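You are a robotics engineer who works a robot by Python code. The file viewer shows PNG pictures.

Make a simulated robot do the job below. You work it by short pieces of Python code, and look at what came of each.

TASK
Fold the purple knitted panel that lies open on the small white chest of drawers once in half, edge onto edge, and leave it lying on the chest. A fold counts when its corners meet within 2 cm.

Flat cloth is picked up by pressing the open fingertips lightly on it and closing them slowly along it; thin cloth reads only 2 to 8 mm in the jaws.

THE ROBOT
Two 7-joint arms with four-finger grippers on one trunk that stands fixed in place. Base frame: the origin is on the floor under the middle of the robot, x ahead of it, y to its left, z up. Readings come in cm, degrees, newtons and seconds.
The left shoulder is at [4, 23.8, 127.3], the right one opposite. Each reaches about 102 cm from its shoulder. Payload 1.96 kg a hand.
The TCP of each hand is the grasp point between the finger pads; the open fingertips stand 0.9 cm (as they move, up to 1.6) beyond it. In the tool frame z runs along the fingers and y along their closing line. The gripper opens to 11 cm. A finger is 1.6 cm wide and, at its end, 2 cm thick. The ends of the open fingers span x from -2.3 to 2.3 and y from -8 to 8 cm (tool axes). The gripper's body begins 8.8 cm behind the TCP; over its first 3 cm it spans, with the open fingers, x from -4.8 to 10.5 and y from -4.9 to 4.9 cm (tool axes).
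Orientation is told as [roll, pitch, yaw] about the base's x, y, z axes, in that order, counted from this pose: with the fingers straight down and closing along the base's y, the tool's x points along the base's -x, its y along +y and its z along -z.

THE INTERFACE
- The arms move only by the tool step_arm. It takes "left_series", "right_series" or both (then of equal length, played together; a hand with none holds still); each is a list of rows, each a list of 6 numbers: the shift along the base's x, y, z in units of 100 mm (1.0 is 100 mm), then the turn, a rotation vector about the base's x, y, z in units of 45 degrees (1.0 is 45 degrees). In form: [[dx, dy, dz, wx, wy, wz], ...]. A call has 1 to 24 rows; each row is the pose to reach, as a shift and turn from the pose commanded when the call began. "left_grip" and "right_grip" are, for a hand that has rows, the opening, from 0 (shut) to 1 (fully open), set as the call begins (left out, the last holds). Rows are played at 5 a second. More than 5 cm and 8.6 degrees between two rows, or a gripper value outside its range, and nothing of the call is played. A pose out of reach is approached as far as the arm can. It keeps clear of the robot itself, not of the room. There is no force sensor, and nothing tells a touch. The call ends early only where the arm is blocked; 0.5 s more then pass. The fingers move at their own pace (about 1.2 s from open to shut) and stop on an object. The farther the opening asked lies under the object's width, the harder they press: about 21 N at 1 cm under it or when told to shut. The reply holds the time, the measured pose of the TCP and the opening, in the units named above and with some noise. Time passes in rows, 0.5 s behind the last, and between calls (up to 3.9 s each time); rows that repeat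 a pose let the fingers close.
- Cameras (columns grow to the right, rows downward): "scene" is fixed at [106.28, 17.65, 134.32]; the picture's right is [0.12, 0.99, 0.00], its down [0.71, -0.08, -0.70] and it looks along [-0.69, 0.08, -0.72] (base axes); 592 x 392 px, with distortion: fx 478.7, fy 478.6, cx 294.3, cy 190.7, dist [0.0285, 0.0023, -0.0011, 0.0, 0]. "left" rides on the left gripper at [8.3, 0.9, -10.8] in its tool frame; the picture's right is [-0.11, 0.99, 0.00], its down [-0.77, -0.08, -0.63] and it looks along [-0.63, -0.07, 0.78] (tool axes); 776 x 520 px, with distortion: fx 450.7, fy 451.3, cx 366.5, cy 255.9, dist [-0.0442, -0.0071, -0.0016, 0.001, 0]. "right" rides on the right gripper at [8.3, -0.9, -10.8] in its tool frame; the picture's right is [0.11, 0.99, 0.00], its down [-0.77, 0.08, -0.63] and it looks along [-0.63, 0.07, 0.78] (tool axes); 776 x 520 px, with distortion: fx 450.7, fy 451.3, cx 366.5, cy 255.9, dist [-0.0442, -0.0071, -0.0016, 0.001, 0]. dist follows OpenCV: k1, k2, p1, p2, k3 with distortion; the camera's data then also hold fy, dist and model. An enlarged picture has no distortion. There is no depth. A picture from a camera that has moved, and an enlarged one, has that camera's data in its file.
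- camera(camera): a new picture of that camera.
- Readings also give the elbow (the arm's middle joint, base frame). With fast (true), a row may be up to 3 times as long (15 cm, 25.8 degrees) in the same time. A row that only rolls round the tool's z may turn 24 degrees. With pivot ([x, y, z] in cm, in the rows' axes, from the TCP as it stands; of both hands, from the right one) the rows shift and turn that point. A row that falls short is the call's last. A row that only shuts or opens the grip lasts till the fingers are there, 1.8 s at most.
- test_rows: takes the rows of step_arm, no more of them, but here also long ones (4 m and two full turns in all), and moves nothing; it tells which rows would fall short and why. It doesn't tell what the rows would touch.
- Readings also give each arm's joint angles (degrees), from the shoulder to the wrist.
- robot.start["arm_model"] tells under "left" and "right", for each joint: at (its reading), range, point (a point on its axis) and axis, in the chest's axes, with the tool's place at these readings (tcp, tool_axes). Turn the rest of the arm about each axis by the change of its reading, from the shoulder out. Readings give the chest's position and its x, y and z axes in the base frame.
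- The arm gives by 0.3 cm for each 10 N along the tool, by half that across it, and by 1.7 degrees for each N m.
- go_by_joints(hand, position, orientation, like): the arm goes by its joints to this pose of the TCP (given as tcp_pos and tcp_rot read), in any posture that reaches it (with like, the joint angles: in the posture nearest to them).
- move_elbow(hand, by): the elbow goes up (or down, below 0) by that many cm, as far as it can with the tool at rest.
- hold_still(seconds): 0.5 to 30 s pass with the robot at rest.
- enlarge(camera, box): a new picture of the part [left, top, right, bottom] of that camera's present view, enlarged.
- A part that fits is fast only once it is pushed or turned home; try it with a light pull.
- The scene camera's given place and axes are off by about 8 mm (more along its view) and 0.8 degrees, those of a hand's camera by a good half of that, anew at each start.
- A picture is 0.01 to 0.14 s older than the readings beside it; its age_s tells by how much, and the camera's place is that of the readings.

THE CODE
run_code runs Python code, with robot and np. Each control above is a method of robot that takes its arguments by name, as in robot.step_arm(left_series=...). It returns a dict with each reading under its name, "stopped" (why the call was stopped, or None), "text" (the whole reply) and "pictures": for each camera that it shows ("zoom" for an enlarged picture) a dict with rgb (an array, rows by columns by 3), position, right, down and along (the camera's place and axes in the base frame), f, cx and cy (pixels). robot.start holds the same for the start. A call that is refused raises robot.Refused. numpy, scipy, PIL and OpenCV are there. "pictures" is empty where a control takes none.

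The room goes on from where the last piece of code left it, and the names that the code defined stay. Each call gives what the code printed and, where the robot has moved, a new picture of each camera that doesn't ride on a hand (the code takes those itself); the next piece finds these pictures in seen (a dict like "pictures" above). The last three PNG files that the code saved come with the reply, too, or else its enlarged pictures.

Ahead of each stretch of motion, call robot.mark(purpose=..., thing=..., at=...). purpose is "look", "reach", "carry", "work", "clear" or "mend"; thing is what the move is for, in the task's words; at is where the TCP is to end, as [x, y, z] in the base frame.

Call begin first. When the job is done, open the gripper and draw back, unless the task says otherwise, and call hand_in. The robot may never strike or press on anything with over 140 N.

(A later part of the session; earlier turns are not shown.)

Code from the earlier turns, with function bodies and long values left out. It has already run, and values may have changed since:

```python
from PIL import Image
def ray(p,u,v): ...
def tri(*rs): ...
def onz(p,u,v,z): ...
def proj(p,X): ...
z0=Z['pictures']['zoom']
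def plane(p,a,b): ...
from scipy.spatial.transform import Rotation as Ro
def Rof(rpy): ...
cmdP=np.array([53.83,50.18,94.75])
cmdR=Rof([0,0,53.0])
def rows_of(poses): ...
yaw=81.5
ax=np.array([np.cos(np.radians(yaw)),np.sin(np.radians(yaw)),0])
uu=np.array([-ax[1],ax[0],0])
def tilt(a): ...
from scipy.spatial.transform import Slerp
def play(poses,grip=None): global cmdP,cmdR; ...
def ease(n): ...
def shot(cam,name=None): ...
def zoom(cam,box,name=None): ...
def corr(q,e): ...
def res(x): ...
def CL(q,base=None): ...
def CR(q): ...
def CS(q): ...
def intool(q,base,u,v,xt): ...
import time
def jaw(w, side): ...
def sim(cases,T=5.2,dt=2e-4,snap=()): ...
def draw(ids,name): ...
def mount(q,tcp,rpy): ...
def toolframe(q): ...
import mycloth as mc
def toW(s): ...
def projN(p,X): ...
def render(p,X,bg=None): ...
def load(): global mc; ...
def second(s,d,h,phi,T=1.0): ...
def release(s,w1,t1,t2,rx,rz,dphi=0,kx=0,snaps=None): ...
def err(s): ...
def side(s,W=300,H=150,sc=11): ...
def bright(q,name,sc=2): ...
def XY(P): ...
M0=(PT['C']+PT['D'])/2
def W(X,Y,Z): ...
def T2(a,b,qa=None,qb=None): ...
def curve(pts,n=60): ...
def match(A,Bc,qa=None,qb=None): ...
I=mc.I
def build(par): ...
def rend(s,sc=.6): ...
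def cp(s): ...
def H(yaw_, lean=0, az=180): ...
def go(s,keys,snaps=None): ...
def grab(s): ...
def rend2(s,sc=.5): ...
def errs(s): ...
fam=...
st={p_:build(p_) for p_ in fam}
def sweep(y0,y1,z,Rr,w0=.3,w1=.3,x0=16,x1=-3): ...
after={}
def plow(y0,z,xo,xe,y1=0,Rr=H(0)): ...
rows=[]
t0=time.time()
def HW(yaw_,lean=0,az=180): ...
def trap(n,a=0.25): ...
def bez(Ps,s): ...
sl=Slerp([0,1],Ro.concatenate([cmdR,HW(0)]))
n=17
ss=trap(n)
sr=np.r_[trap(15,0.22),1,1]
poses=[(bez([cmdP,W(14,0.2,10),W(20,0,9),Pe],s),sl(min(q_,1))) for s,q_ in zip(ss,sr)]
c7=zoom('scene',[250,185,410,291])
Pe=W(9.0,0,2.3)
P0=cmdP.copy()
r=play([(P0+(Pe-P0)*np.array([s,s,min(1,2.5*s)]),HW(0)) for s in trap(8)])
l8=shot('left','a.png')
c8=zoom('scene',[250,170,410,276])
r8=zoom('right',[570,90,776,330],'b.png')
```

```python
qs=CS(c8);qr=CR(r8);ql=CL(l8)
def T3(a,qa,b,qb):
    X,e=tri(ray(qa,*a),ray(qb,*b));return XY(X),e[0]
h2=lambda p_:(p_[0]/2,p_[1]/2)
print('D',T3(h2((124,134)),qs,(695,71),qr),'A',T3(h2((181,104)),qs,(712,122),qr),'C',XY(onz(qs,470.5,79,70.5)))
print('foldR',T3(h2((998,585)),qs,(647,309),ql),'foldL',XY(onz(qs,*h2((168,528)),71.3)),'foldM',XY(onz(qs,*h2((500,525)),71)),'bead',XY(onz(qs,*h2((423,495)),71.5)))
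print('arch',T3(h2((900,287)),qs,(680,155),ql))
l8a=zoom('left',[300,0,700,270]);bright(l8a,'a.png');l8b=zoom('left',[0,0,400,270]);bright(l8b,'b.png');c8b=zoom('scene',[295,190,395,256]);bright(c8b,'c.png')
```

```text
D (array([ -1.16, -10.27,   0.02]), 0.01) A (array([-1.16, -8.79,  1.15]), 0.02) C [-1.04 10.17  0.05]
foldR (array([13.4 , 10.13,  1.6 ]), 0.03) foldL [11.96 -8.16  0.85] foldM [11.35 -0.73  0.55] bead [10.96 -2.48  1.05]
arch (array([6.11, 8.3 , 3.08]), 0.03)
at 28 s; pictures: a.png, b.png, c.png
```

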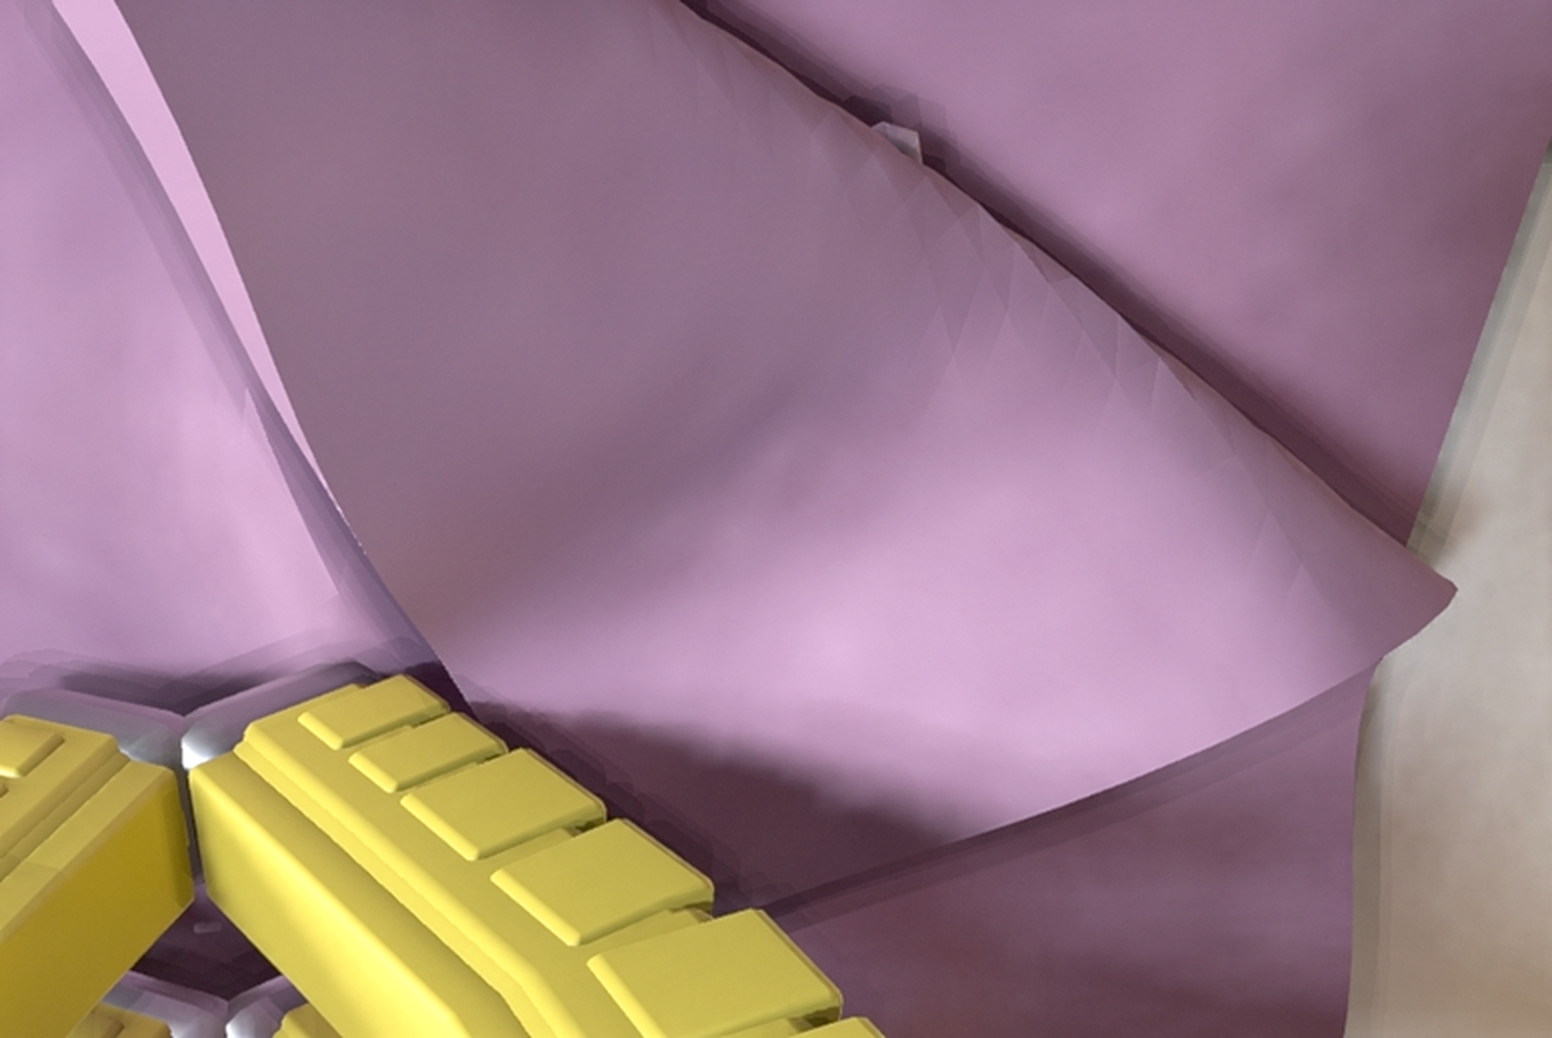

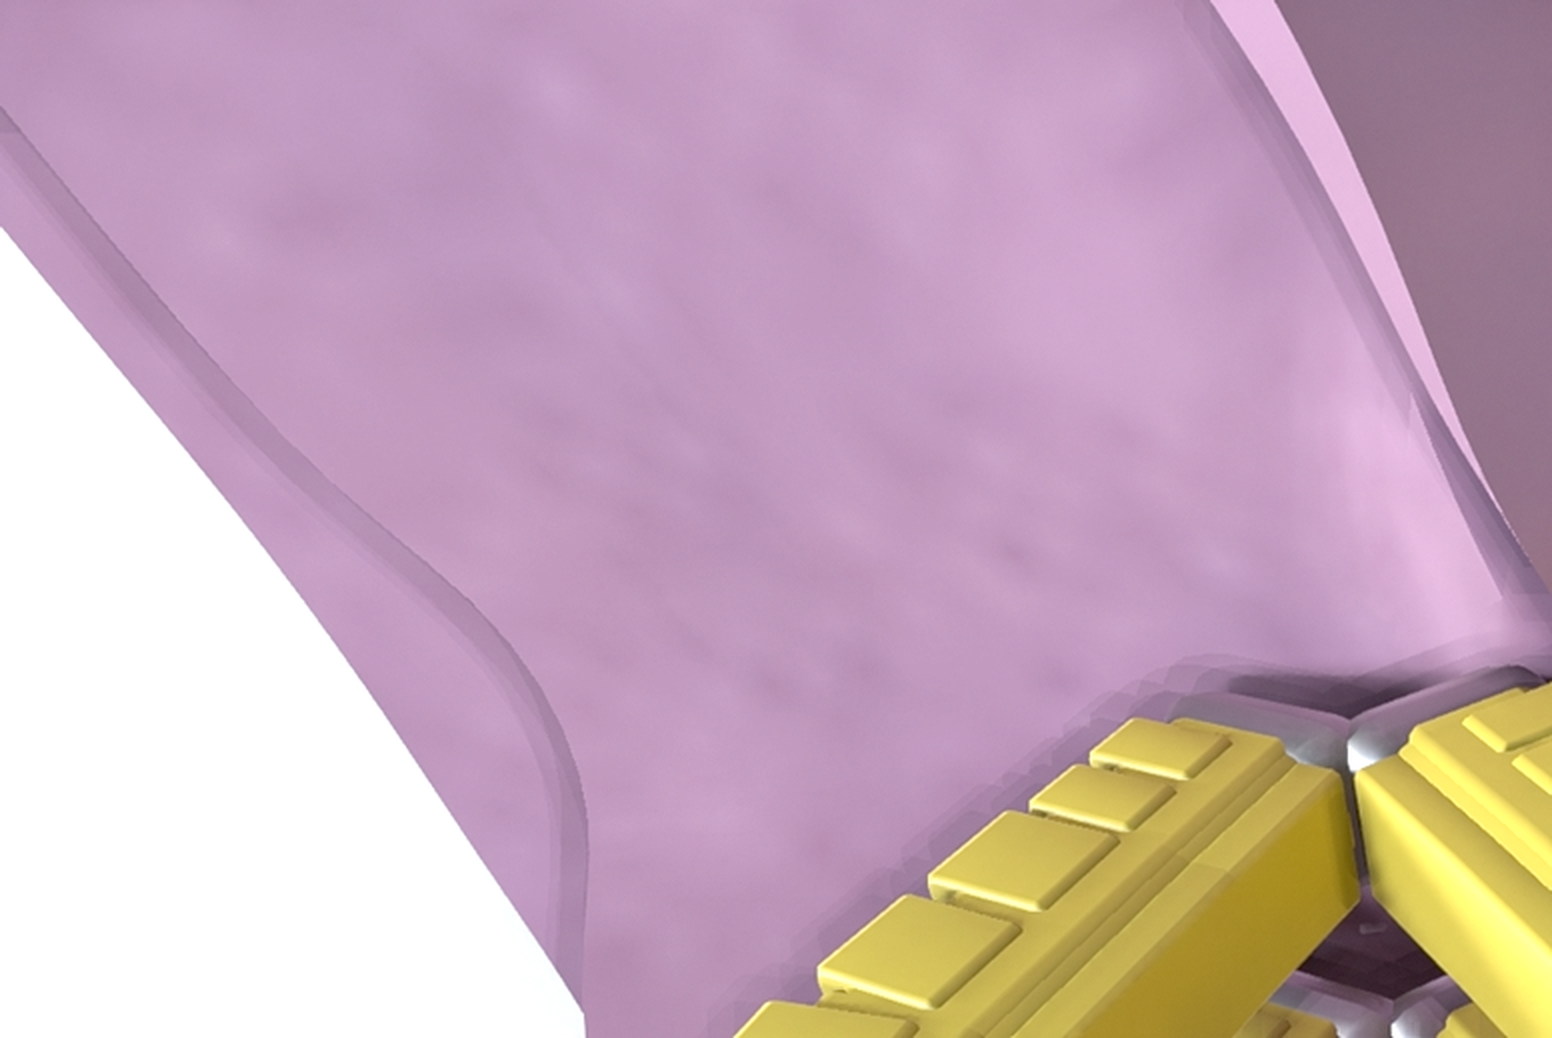

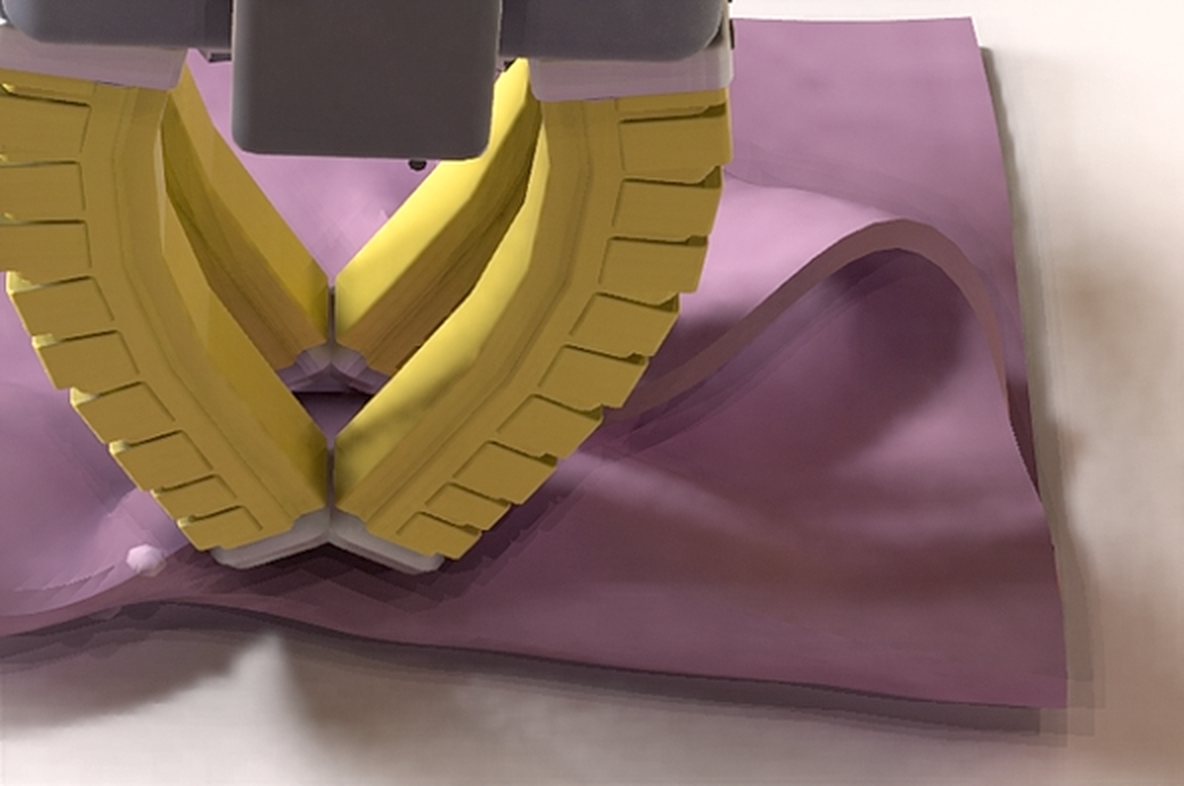

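```python
l9=shot('left','a.png');c9=zoom('scene',[250,170,410,276]);bright(c9,'c.png');r9=zoom('right',[570,90,776,330]);bright(r9,'b.png')
```

```text
at 28 s; pictures: a.png, c.png, b.png
```

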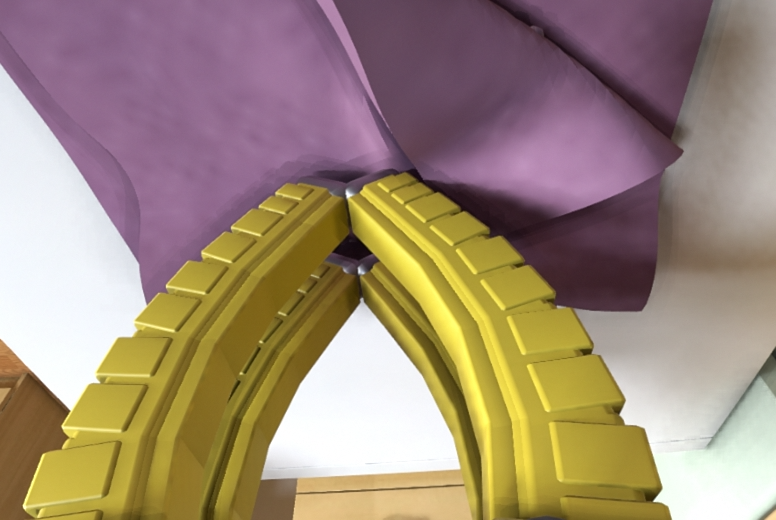

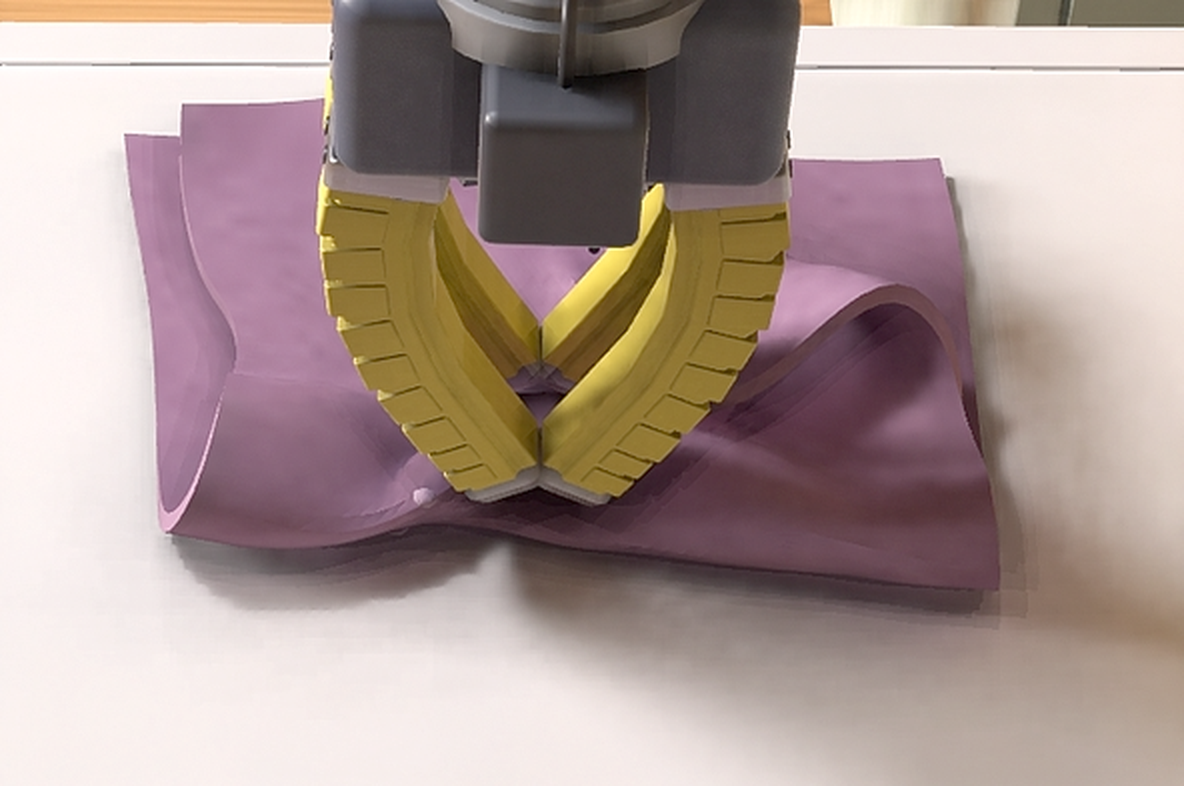

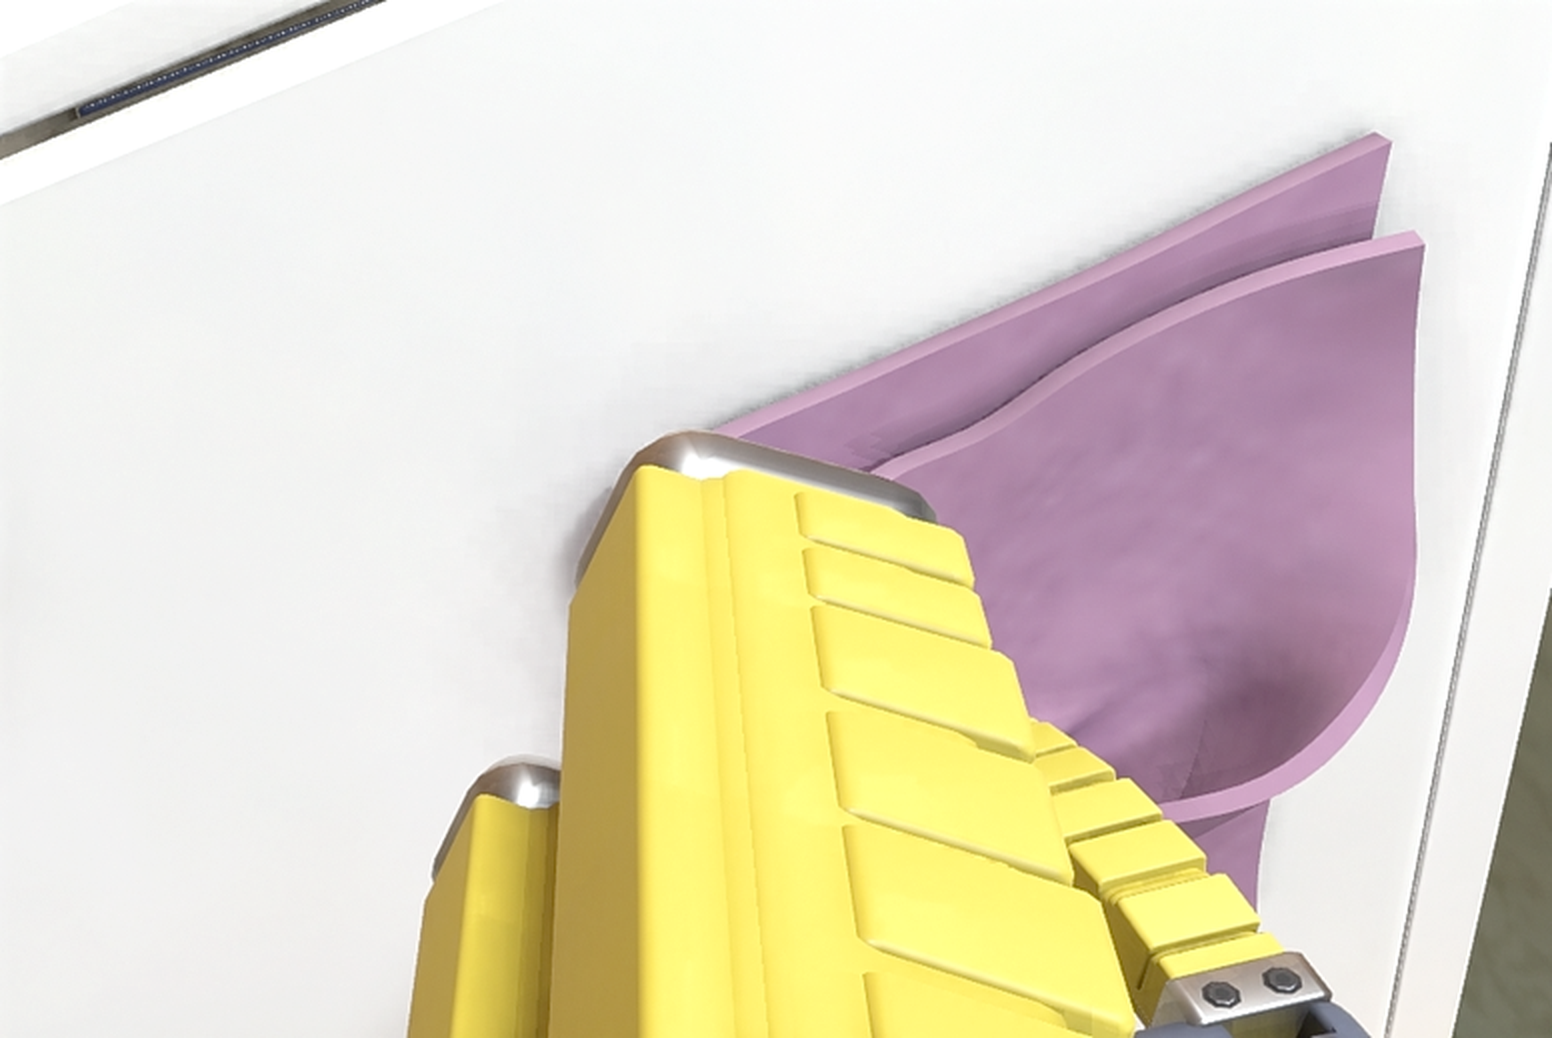

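```python
qs=CS(c9);qr=CR(r9);ql=CL(l9)
Rcurve=[(1422,245),(1414,400),(1416,560),(1400,640),(1365,715),(1300,780),(1230,810),(1165,822)]
for b_ in [(333,0),(350,35),(368,80),(385,125),(402,155),(420,178)]:
    o,d=ray(ql,*b_);print(b_,[XY(o+d*(70.45+z_-o[2])/d[2]).round(1)[:2] for z_ in (1.5,2.5,3.5,4.5,5.5)])
for a_ in Rcurve:
    o,d=ray(qr,a_[0]/2,a_[1]/2);print(a_,[XY(o+d*(70.45+z_-o[2])/d[2]).round(1)[:2] for z_ in (0.5,1.5,2.5,3.5,4.5,5.5)])
print('side edge');match([(720,405),(760,372),(820,325),(860,295),(900,287),(940,315),(965,400)],[(1040,466),(1140,430),(1240,390),(1320,350),(1364,304)],qa=qs,qb=ql)
print('left edge');match([(181,104),(183,220),(205,290),(237,350),(222,390),(200,460),(170,525)],[(40,50),(120,160),(200,260),(270,350),(280,450)],qa=qs,qb=ql)
print('bead',XY(onz(ql,537,32,70.6)))
```

```text
(333, 0) [array([ 2.1, -0. ]), array([1.9, 0.1]), array([1.8, 0.2]), array([1.6, 0.2]), array([1.5, 0.3])]
(350, 35) [array([2.9, 0.3]), array([2.7, 0.3]), array([2.5, 0.4]), array([2.2, 0.5]), array([2. , 0.5])]
(368, 80) [array([4. , 0.6]), array([3.7, 0.6]), array([3.4, 0.7]), array([3.1, 0.7]), array([2.8, 0.7])]
(385, 125) [array([5.3, 0.9]), array([4.9, 0.9]), array([4.4, 0.9]), array([4. , 0.9]), array([3.6, 1. ])]
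(402, 155) [array([6.2, 1.3]), array([5.7, 1.3]), array([5.2, 1.3]), array([4.7, 1.3]), array([4.2, 1.2])]
(420, 178) [array([7. , 1.8]), array([6.4, 1.8]), array([5.9, 1.7]), array([5.3, 1.6]), array([4.7, 1.5])]
(1422, 245) [array([-1.6, -8.2]), array([-0.9, -9.1]), array([-0.2, -9.9]), array([  0.6, -10.7]), array([  1.3, -11.5]), array([  2.1, -12.3])]
(1414, 400) [array([-2. , -4.8]), array([-1.2, -5.7]), array([-0.5, -6.6]), array([ 0.3, -7.5]), array([ 1. , -8.4]), array([ 1.8, -9.3])]
(1416, 560) [array([-2.6, -0.6]), array([-1.8, -1.6]), array([-1. , -2.7]), array([-0.3, -3.7]), array([ 0.5, -4.8]), array([ 1.3, -5.9])]
(1400, 640) [array([-2.6,  1.6]), array([-1.8,  0.4]), array([-1. , -0.7]), array([-0.3, -1.8]), array([ 0.5, -2.9]), array([ 1.3, -4. ])]
(1365, 715) [array([-2.1,  3.6]), array([-1.4,  2.4]), array([-0.6,  1.2]), array([ 0.1, -0. ]), array([ 0.9, -1.2]), array([ 1.6, -2.4])]
(1300, 780) [array([-1.1,  5.1]), array([-0.4,  3.9]), array([0.4, 2.6]), array([1.1, 1.4]), array([1.8, 0.1]), array([ 2.5, -1.1])]
(1230, 810) [array([0.3, 5.5]), array([1. , 4.2]), array([1.6, 3. ]), array([2.3, 1.7]), array([3. , 0.5]), array([ 3.6, -0.8])]
(1165, 822) [array([1.6, 5.3]), array([2.2, 4.1]), array([2.9, 2.8]), array([3.5, 1.6]), array([4.1, 0.4]), array([ 4.8, -0.9])]
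side edge
   (1040, 466) (array([8.65, 4.68, 2.44]), 0.01) 5
   (1140, 430) (array([7.79, 5.84, 2.93]), 0.02) 16
   (1240, 390) (array([7.04, 6.86, 3.27]), 0.02) 25
   (1320, 350) (array([6.49, 7.71, 3.34]), 0.01) 32
   (1364, 304) (array([6.06, 8.3 , 3.04]), 0.0) 36
left edge
   (40, 50) (array([ 1.76, -8.58,  0.41]), 0.02) 14
   (120, 160) (array([ 3.29, -8.19,  0.48]), 0.02) 20
   (200, 260) (array([ 4.87, -7.66,  0.51]), 0.01) 27
   (270, 350) (array([ 6.34, -7.06,  0.78]), 0.01) 33
   (280, 450) (array([ 7.5, -6.9,  1.9]), 0.03) 34
bead [3.64 5.23 0.15]
at 28 s; pictures: none, as the robot has not moved
```

```python
q0=CS(z0)
def XY0(P): return np.array([-(P-M0)@uu,(P-M0)@ax])
print('rest L',np.array([XY0(onz(q0,*p_,70.5)) for p_ in [(193,56),(197,85),(198,105),(194,140),(190,175),(186,220),(180,255),(174,285),(171,314)]]).round(1).tolist())
print('rest R',np.array([XY0(onz(q0,*p_,70.5)) for p_ in [(387,62),(395,100),(403,140),(412,178),(413,220),(413,260),(417,295),(421,324)]]).round(1).tolist())
tg={(30,10):(9.6,3.2,1.7),(28,10):(8.5,4.9,2.4),(25,10):(6.7,7.4,3.2),(21,10):(7.8,9.3,1.3),(15,10):(13.4,10.1,1.3),
(30,-10):(-1.16,-8.8,1.0),(30,-7):(-1.2,-5.7,1.35),(30,-4):(-1,-2.9,2.3),(30,-1):(0.4,-0.6,3.8),(30,1):(1.8,0.2,4.4),(30,3):(3.8,0.85,4.2),(30,6):(6.2,1.8,2.8),
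(23,-10):(5.5,-8.3,.5),(23,-4):(5.5,-2.5,.5),(23,4):(4.2,5,.9),(15,0):(13,0.5,.7),(14,-10):(12.3,-9,.8),(0,-10):(-1.1,-10,0),(0,10):(-1.1,10,0),(0,0):(-1.1,0,0),(8,0):(6.9,0,0)}
def build2(par):
    s=mc.C(*par);U,V=mc.UV.T
    th=np.pi*np.clip((np.arange(30)+.5-13.5)/3,0,1);px=np.r_[0,np.cumsum(np.cos(th))];pz=np.r_[0,np.cumsum(np.abs(np.sin(th)))]
    x=np.c_[px[U.astype(int)]-1.1,V,0.15+pz[U.astype(int)]]
    n=np.array([-.74,.67,0]);c0=np.array([.5,-1.5,0]);d=np.maximum((x-c0)@n,0)*(U>16);R_=1.0;a_=np.minimum(d/R_,np.pi)
    x=x+np.outer(R_*np.sin(a_)-np.maximum(d-np.pi*R_,0)-d,n);x[:,2]+=R_*(1-np.cos(a_));s.x=x
    ids=np.array([I[u,v+10] for u,v in tg]);T=np.array(list(tg.values()),float)+[0,0,0.15];x0=s.x[ids].copy()
    s.pin=(ids,lambda w:x0+(T-x0)*w);s.kp=3e5
    s.run(1.0,lambda t:(mc.sm(t/0.7),(0,0,0),np.eye(3)));s.pin=None;s.x0=0
    s.run(0.8,lambda t:(5,(0,0,50),0));return s
fam=[(2.2,2e5,5e4,.3,.85,.1),(1.7,1e5,3e4,.3,.7,.15),(2.0,1e5,3e4,.15,.88,.1),(1.25,1e5,3e4,1,0,.1),(1.6,2e5,2e4,.3,.6,.1),(1.5,1e5,3e4,.6,.3,.1)]
st={p_:build2(p_) for p_ in fam}
for p_ in fam:
    e=st[p_].x[I[-1]];print(p_,e[e[:,2].argmax()],e[-1],e[0])
ims=[rend(st[p_],.6) for p_ in fam]
Image.fromarray(np.vstack([np.hstack(ims[:3]),np.hstack(ims[3:])])).save('sim2.png')
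```

```text
rest L [[-0.1, -10.2], [4.1, -9.5], [6.9, -9.1], [11.4, -9.2], [15.6, -9.2], [20.6, -9.1], [24.2, -9.3], [27.1, -9.6], [29.7, -9.6]]
rest R [[0.1, 10.2], [5.4, 10.6], [10.6, 10.9], [15.2, 11.3], [19.8, 11.0], [23.9, 10.6], [27.2, 10.6], [29.8, 10.6]]
(2.2, 200000.0, 50000.0, 0.3, 0.85, 0.1) [0.71 0.07 2.5 ] [9.31 2.65 1.21] [-2.03 -9.12  0.57]
(1.7, 100000.0, 30000.0, 0.3, 0.7, 0.15) [0.82 0.1  2.3 ] [9.4  2.98 1.22] [-1.96 -9.09  0.53]
(2.0, 100000.0, 30000.0, 0.15, 0.88, 0.1) [-0.03 -0.3   2.22] [9.6  2.82 1.22] [-1.95 -9.1   0.59]
(1.25, 100000.0, 30000.0, 1, 0, 0.1) [-1.76 -5.    1.35] [-1.12 10.98  0.37] [-2.02 -8.87  0.24]
(1.6, 200000.0, 20000.0, 0.3, 0.6, 0.1) [0.58 0.22 2.26] [9.11 3.05 1.22] [-1.82 -9.14  0.67]
(1.5, 100000.0, 30000.0, 0.6, 0.3, 0.1) [-1.31  8.97  0.7 ] [-1.2  10.83  0.14] [-2.   -9.04  0.3 ]
at 28 s; pictures: sim2.png
```

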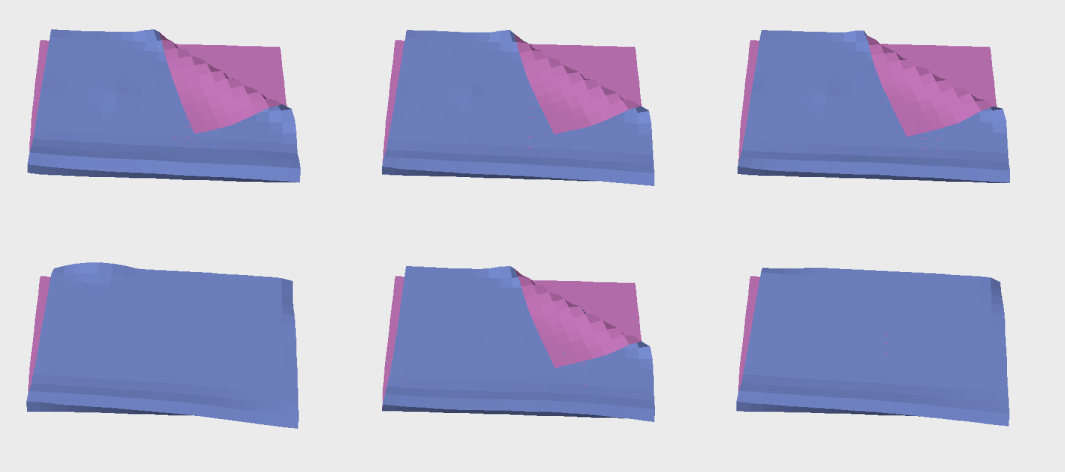

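```python
Pe=W(11.6,-0.9,2.3)
robot.mark(purpose='mend',thing='purple knitted panel',at=list(Pe))
P0=cmdP.copy()
r=play([(P0+(Pe-P0)*s,HW(0)) for s in ease(4)])
```

```text
t 28.6 cmd [57.88 26.08 72.75] got [57.88, 26.15, 72.76] [-0.1, 0.1, -8.6] w 0.0 elbow [29.63, 45.52, 98.31] stopped None
at 29 s; pictures: scene
```

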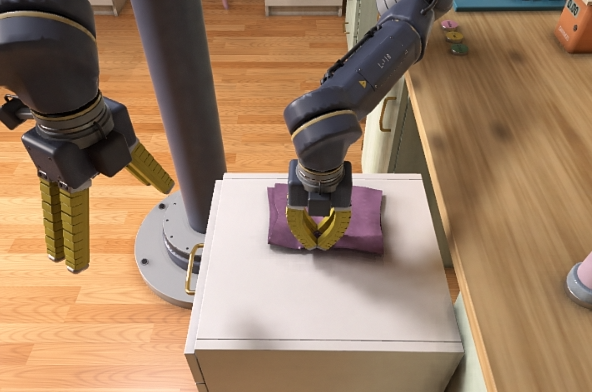

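```python
l10=shot('left','a.png');c10=zoom('scene',[250,170,410,276]);bright(c10,'c.png');r10=zoom('right',[570,90,776,330]);bright(r10,'b.png',1)
```

```text
at 29 s; pictures: a.png, c.png, b.png
```

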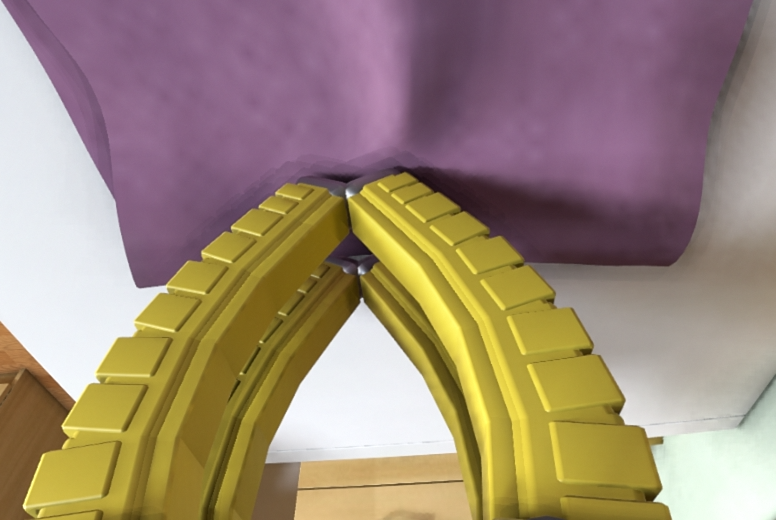

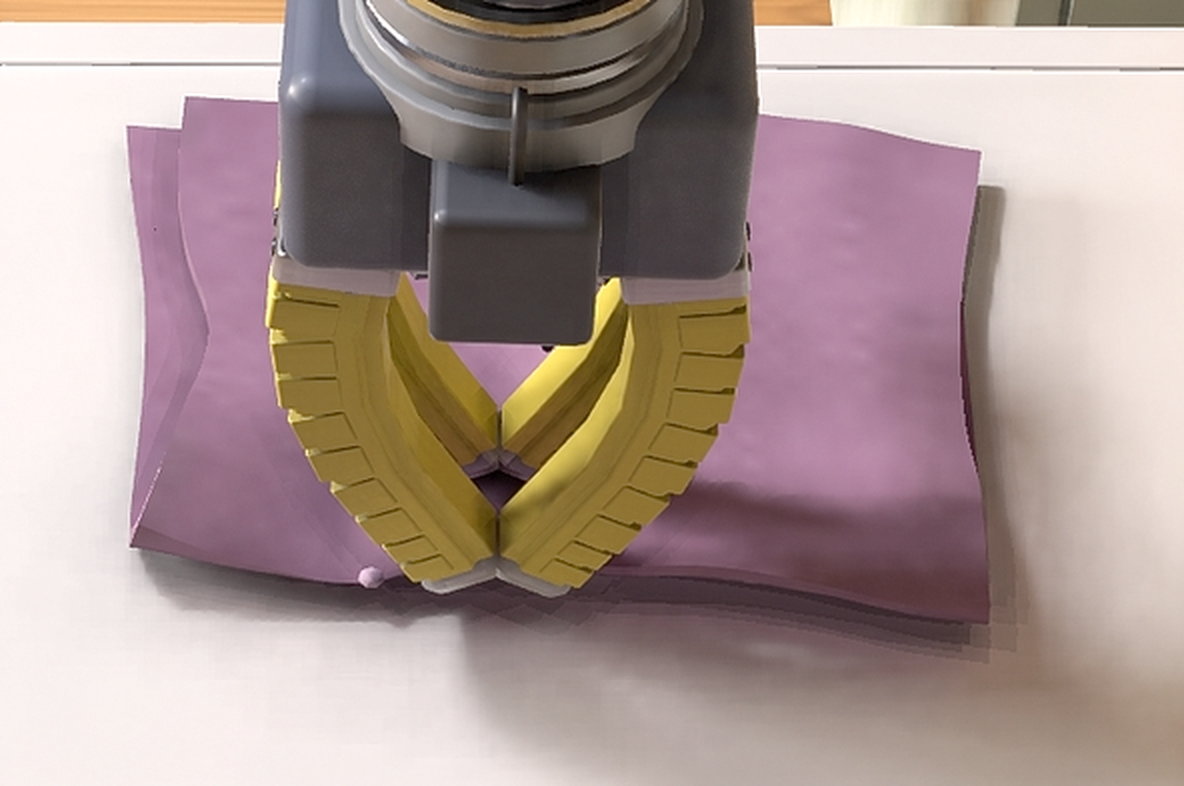

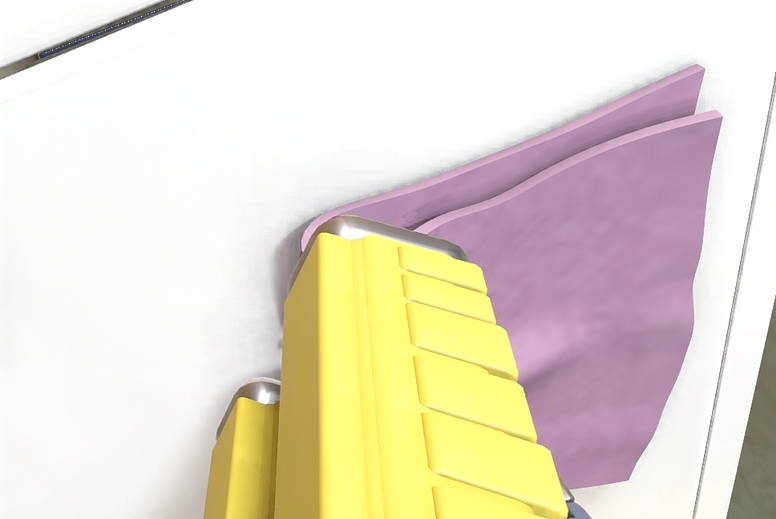

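```python
qs=CS(c10);qr=CR(r10);ql=CL(l10)
print('D',T3(h2((127,126)),qs,(705,69),qr),'A',T3(h2((186,97)),qs,(722,117),qr),'B',T3(h2((981,152)),qs,(628,481),qr))
print('foldR',T3(h2((988,619)),qs,(675,265),ql),'foldL',T3(h2((131,544)),qs,(136,287),ql),'bead',XY(onz(qs,*h2((370,577)),71.3)),'foldM',XY(onz(qs,*h2((650,575)),71.5)))
a_=zoom('scene',[260,175,310,208]);b_=zoom('scene',[355,178,405,211]);c_=zoom('scene',[355,205,405,238]);d_=zoom('right',[715,92,776,133])
Image.fromarray(np.vstack([np.hstack([a_['rgb'],b_['rgb']]),np.hstack([np.array(Image.fromarray(d_['rgb']).resize(c_['rgb'].shape[1::-1])),c_['rgb']])])).save('a.png')
print(a_['rgb'].shape,d_['rgb'].shape)
```

```text
D (array([ -1.47, -10.22,   0.01]), 0.02) A (array([-1.61, -8.71,  0.94]), 0.01) B (array([-0.71, 11.06,  0.6 ]), 0.02)
foldR (array([14.07,  9.91,  1.27]), 0.04) foldL (array([12.83, -9.1 ,  1.56]), 0.24) bead [13.16 -3.6   0.85] foldM [13.01  2.58  1.05]
(393, 592, 3) (519, 776, 3)
at 29 s; pictures: a.png
```

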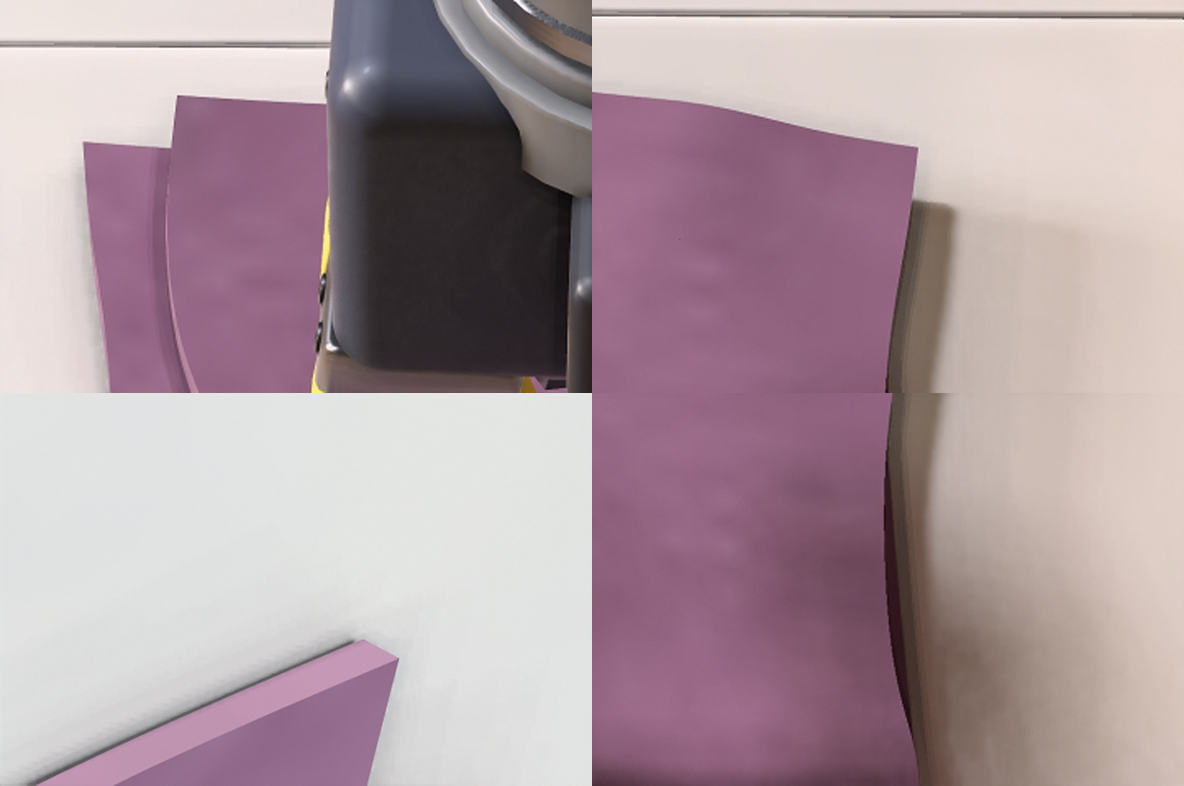

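```python
Pe=W(8.0,-1.5,8.0)
robot.mark(purpose='clear',thing='purple knitted panel',at=list(Pe))
P0=cmdP.copy()
r=play([(bez([P0,P0+[0,0,4.5],Pe],s),HW(0)) for s in ease(6)])
```

```text
t 30.3 cmd [54.23 26.01 78.45] got [54.18, 26.11, 78.46] [-0.1, -0.1, -8.6] w 0.0 elbow [28.73, 49.61, 100.81] stopped None
at 30 s; pictures: scene
```

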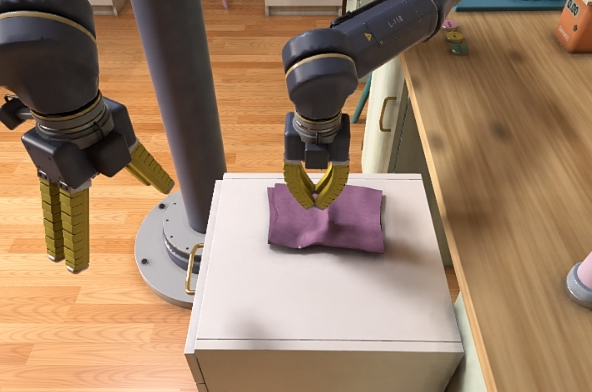

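```python
l11=shot('left','a.png');c11=zoom('scene',[250,170,410,276]);bright(c11,'c.png');r11=zoom('right',[570,90,776,330]);bright(r11,'b.png')
```

```text
at 30 s; pictures: a.png, c.png, b.png
```

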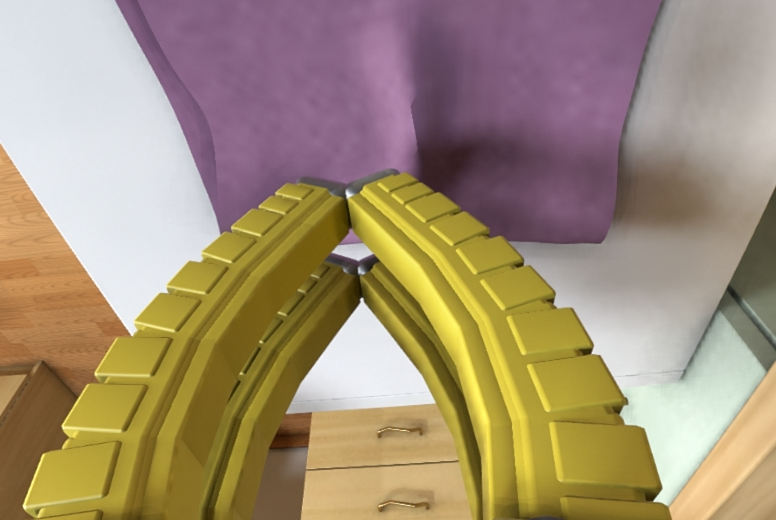

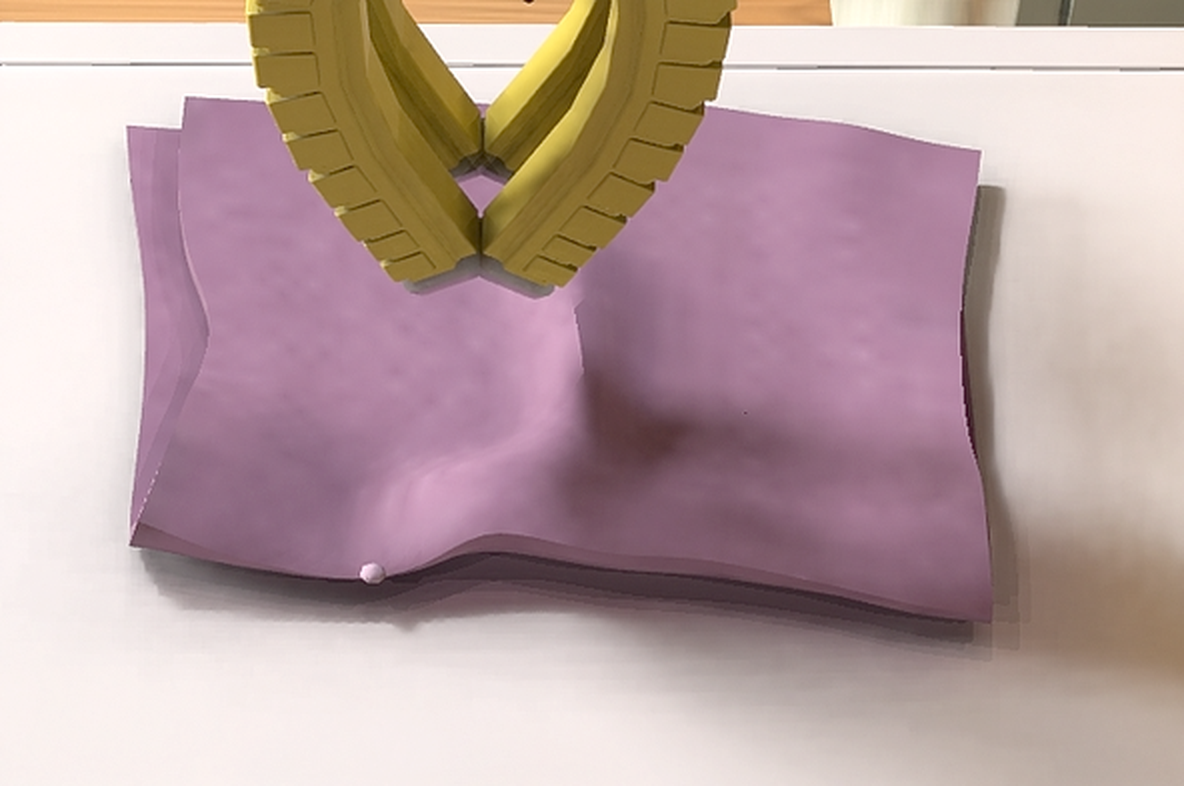

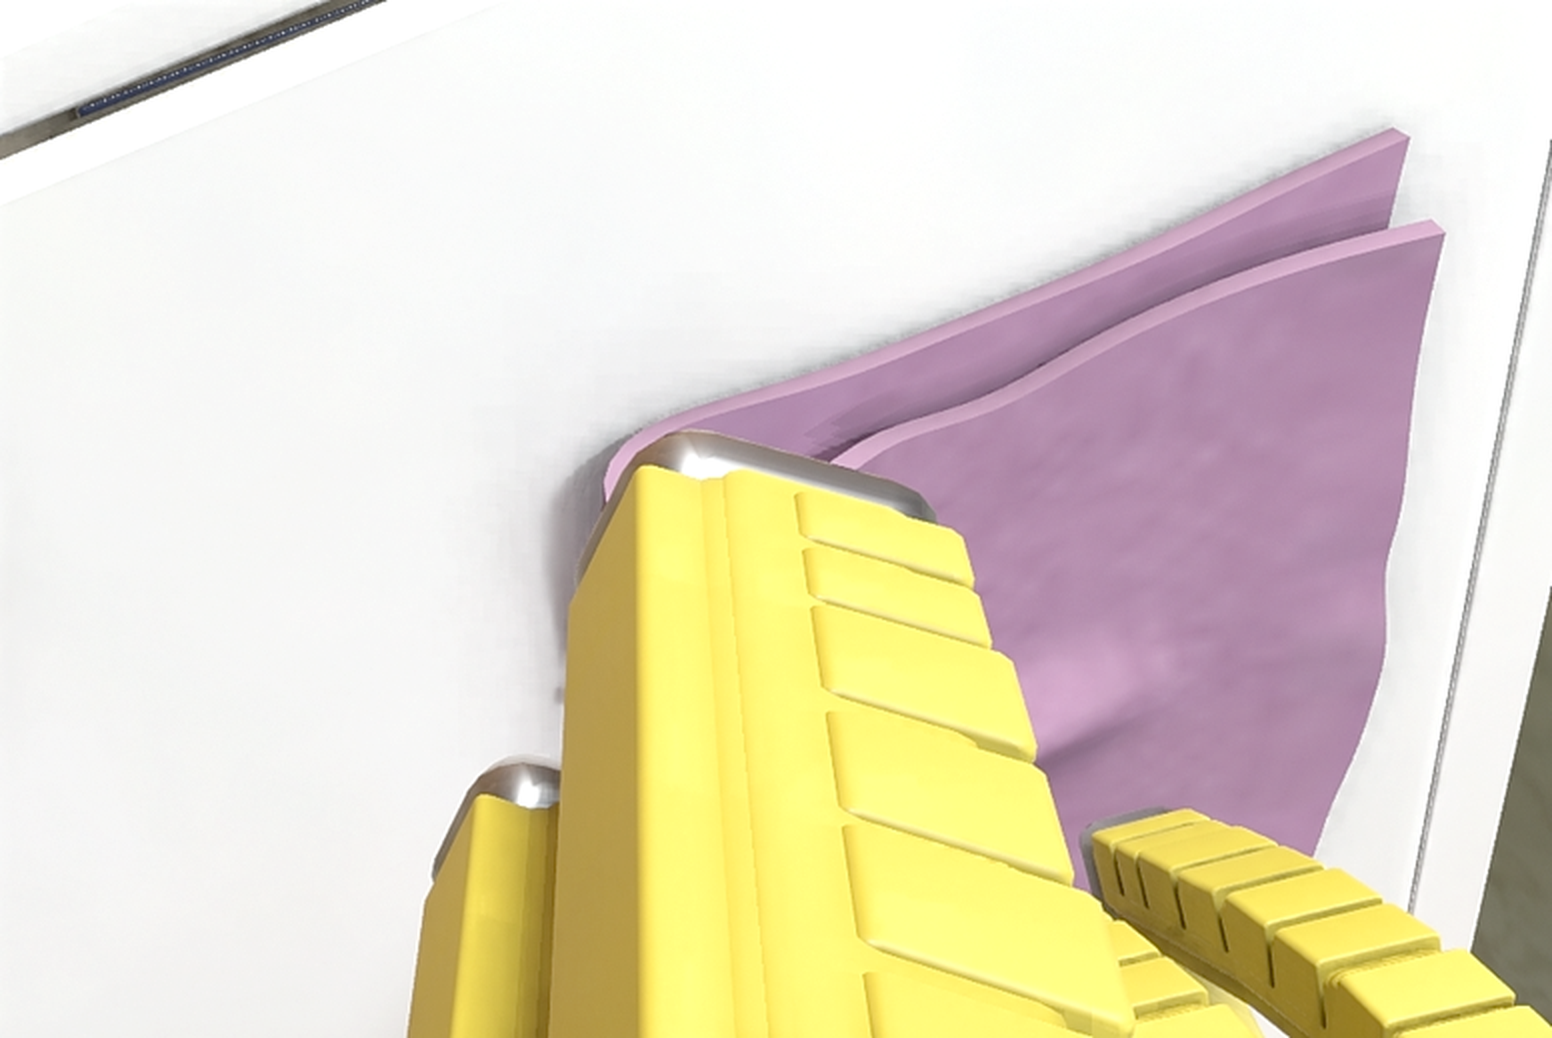

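```python
Pe=W(2.3,-5.0,1.58)
robot.mark(purpose='mend',thing='purple knitted panel',at=list(W(2.3,-6.1,1.58)))
P0=cmdP.copy()
r=play([(bez([P0,W(3,-4.6,7),Pe+[0,0,2.5],Pe],s),HW(0)) for s in ease(8)])
l12=shot('left','a.png');c12=zoom('scene',[250,170,410,276]);bright(c12,'c.png');r12=zoom('right',[640,90,776,230]);bright(r12,'b.png',1)
```

```text
t 32.2 cmd [48.08 23.39 72.03] got [48.03, 23.48, 72.08] [-0.2, 0.0, -8.6] w 0.0 elbow [24.6, 48.7, 97.23] stopped None
at 32 s; pictures: scene, a.png, c.png, b.png
```

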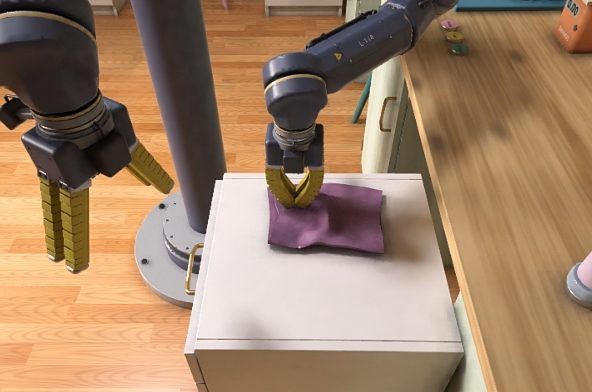

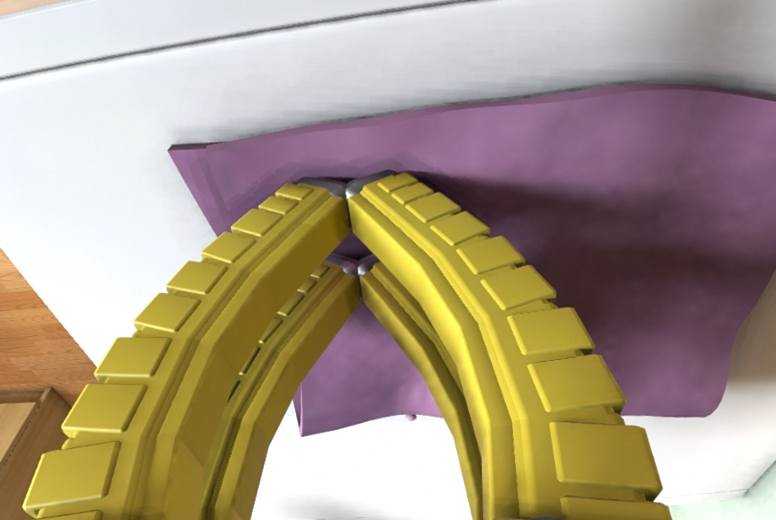

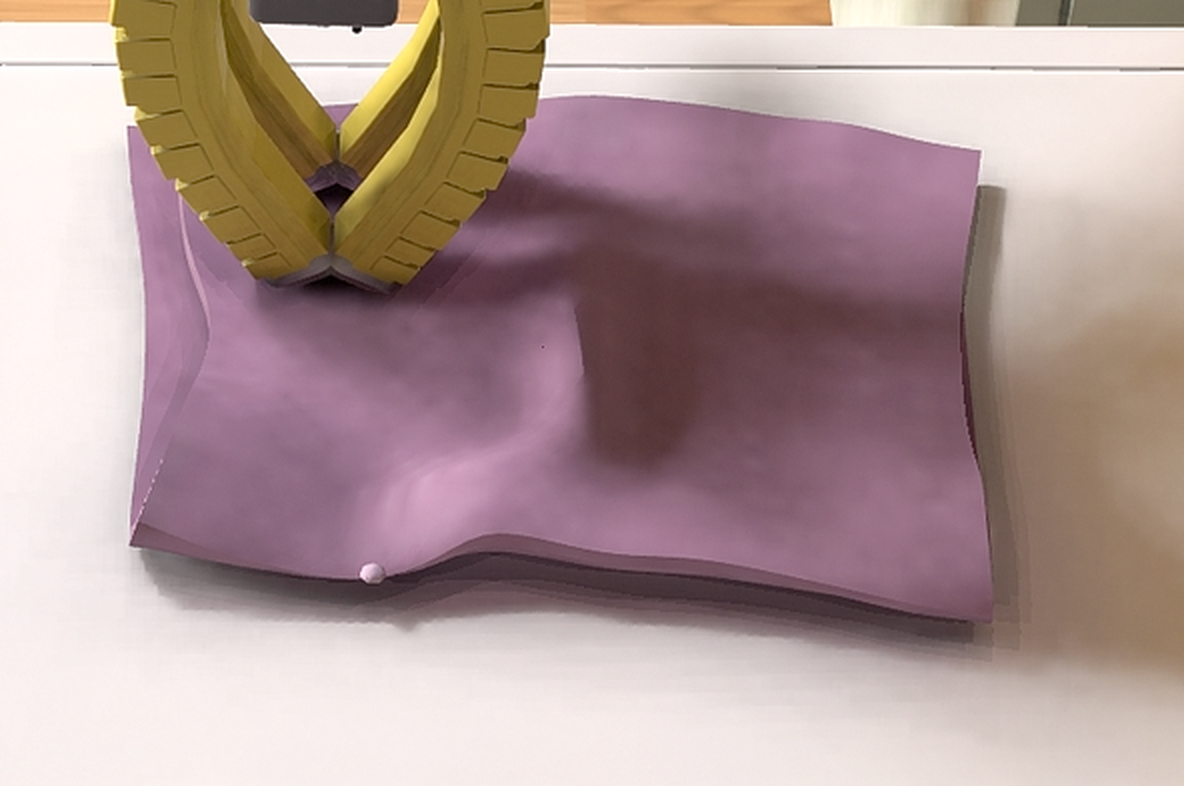

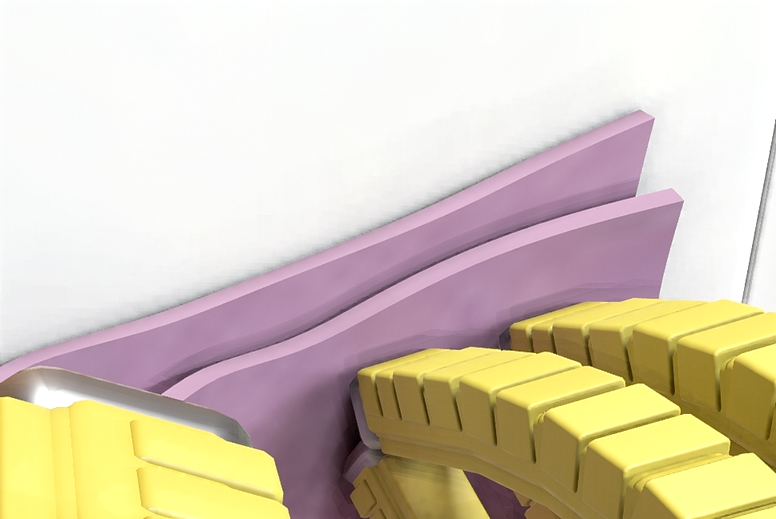

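```python
print('A before touch',XY(onz(CR(r11),1445/2,234/2,71.39)),'at touch',XY(onz(CR(r12),684,201,71.39)))
P0=cmdP.copy();Pe=W(2.3,-6.1,1.52)
r=play([(P0+(Pe-P0)*np.array([s,s,1]),HW(0)) for s in ease(4)])
l13=shot('left','a.png');c13=zoom('scene',[250,170,410,276]);bright(c13,'c.png');r13=zoom('right',[640,90,776,230]);bright(r13,'b.png',1)
```

```text
A before touch [-1.65 -8.68  0.94] at touch [-1.63 -8.65  0.94]
t 33.3 cmd [47.91 22.31 71.97] got [47.87, 22.34, 72.05] [-0.1, 0.0, -8.6] w 0.0 elbow [25.05, 48.11, 96.62] stopped None
at 33 s; pictures: scene, a.png, c.png, b.png
```

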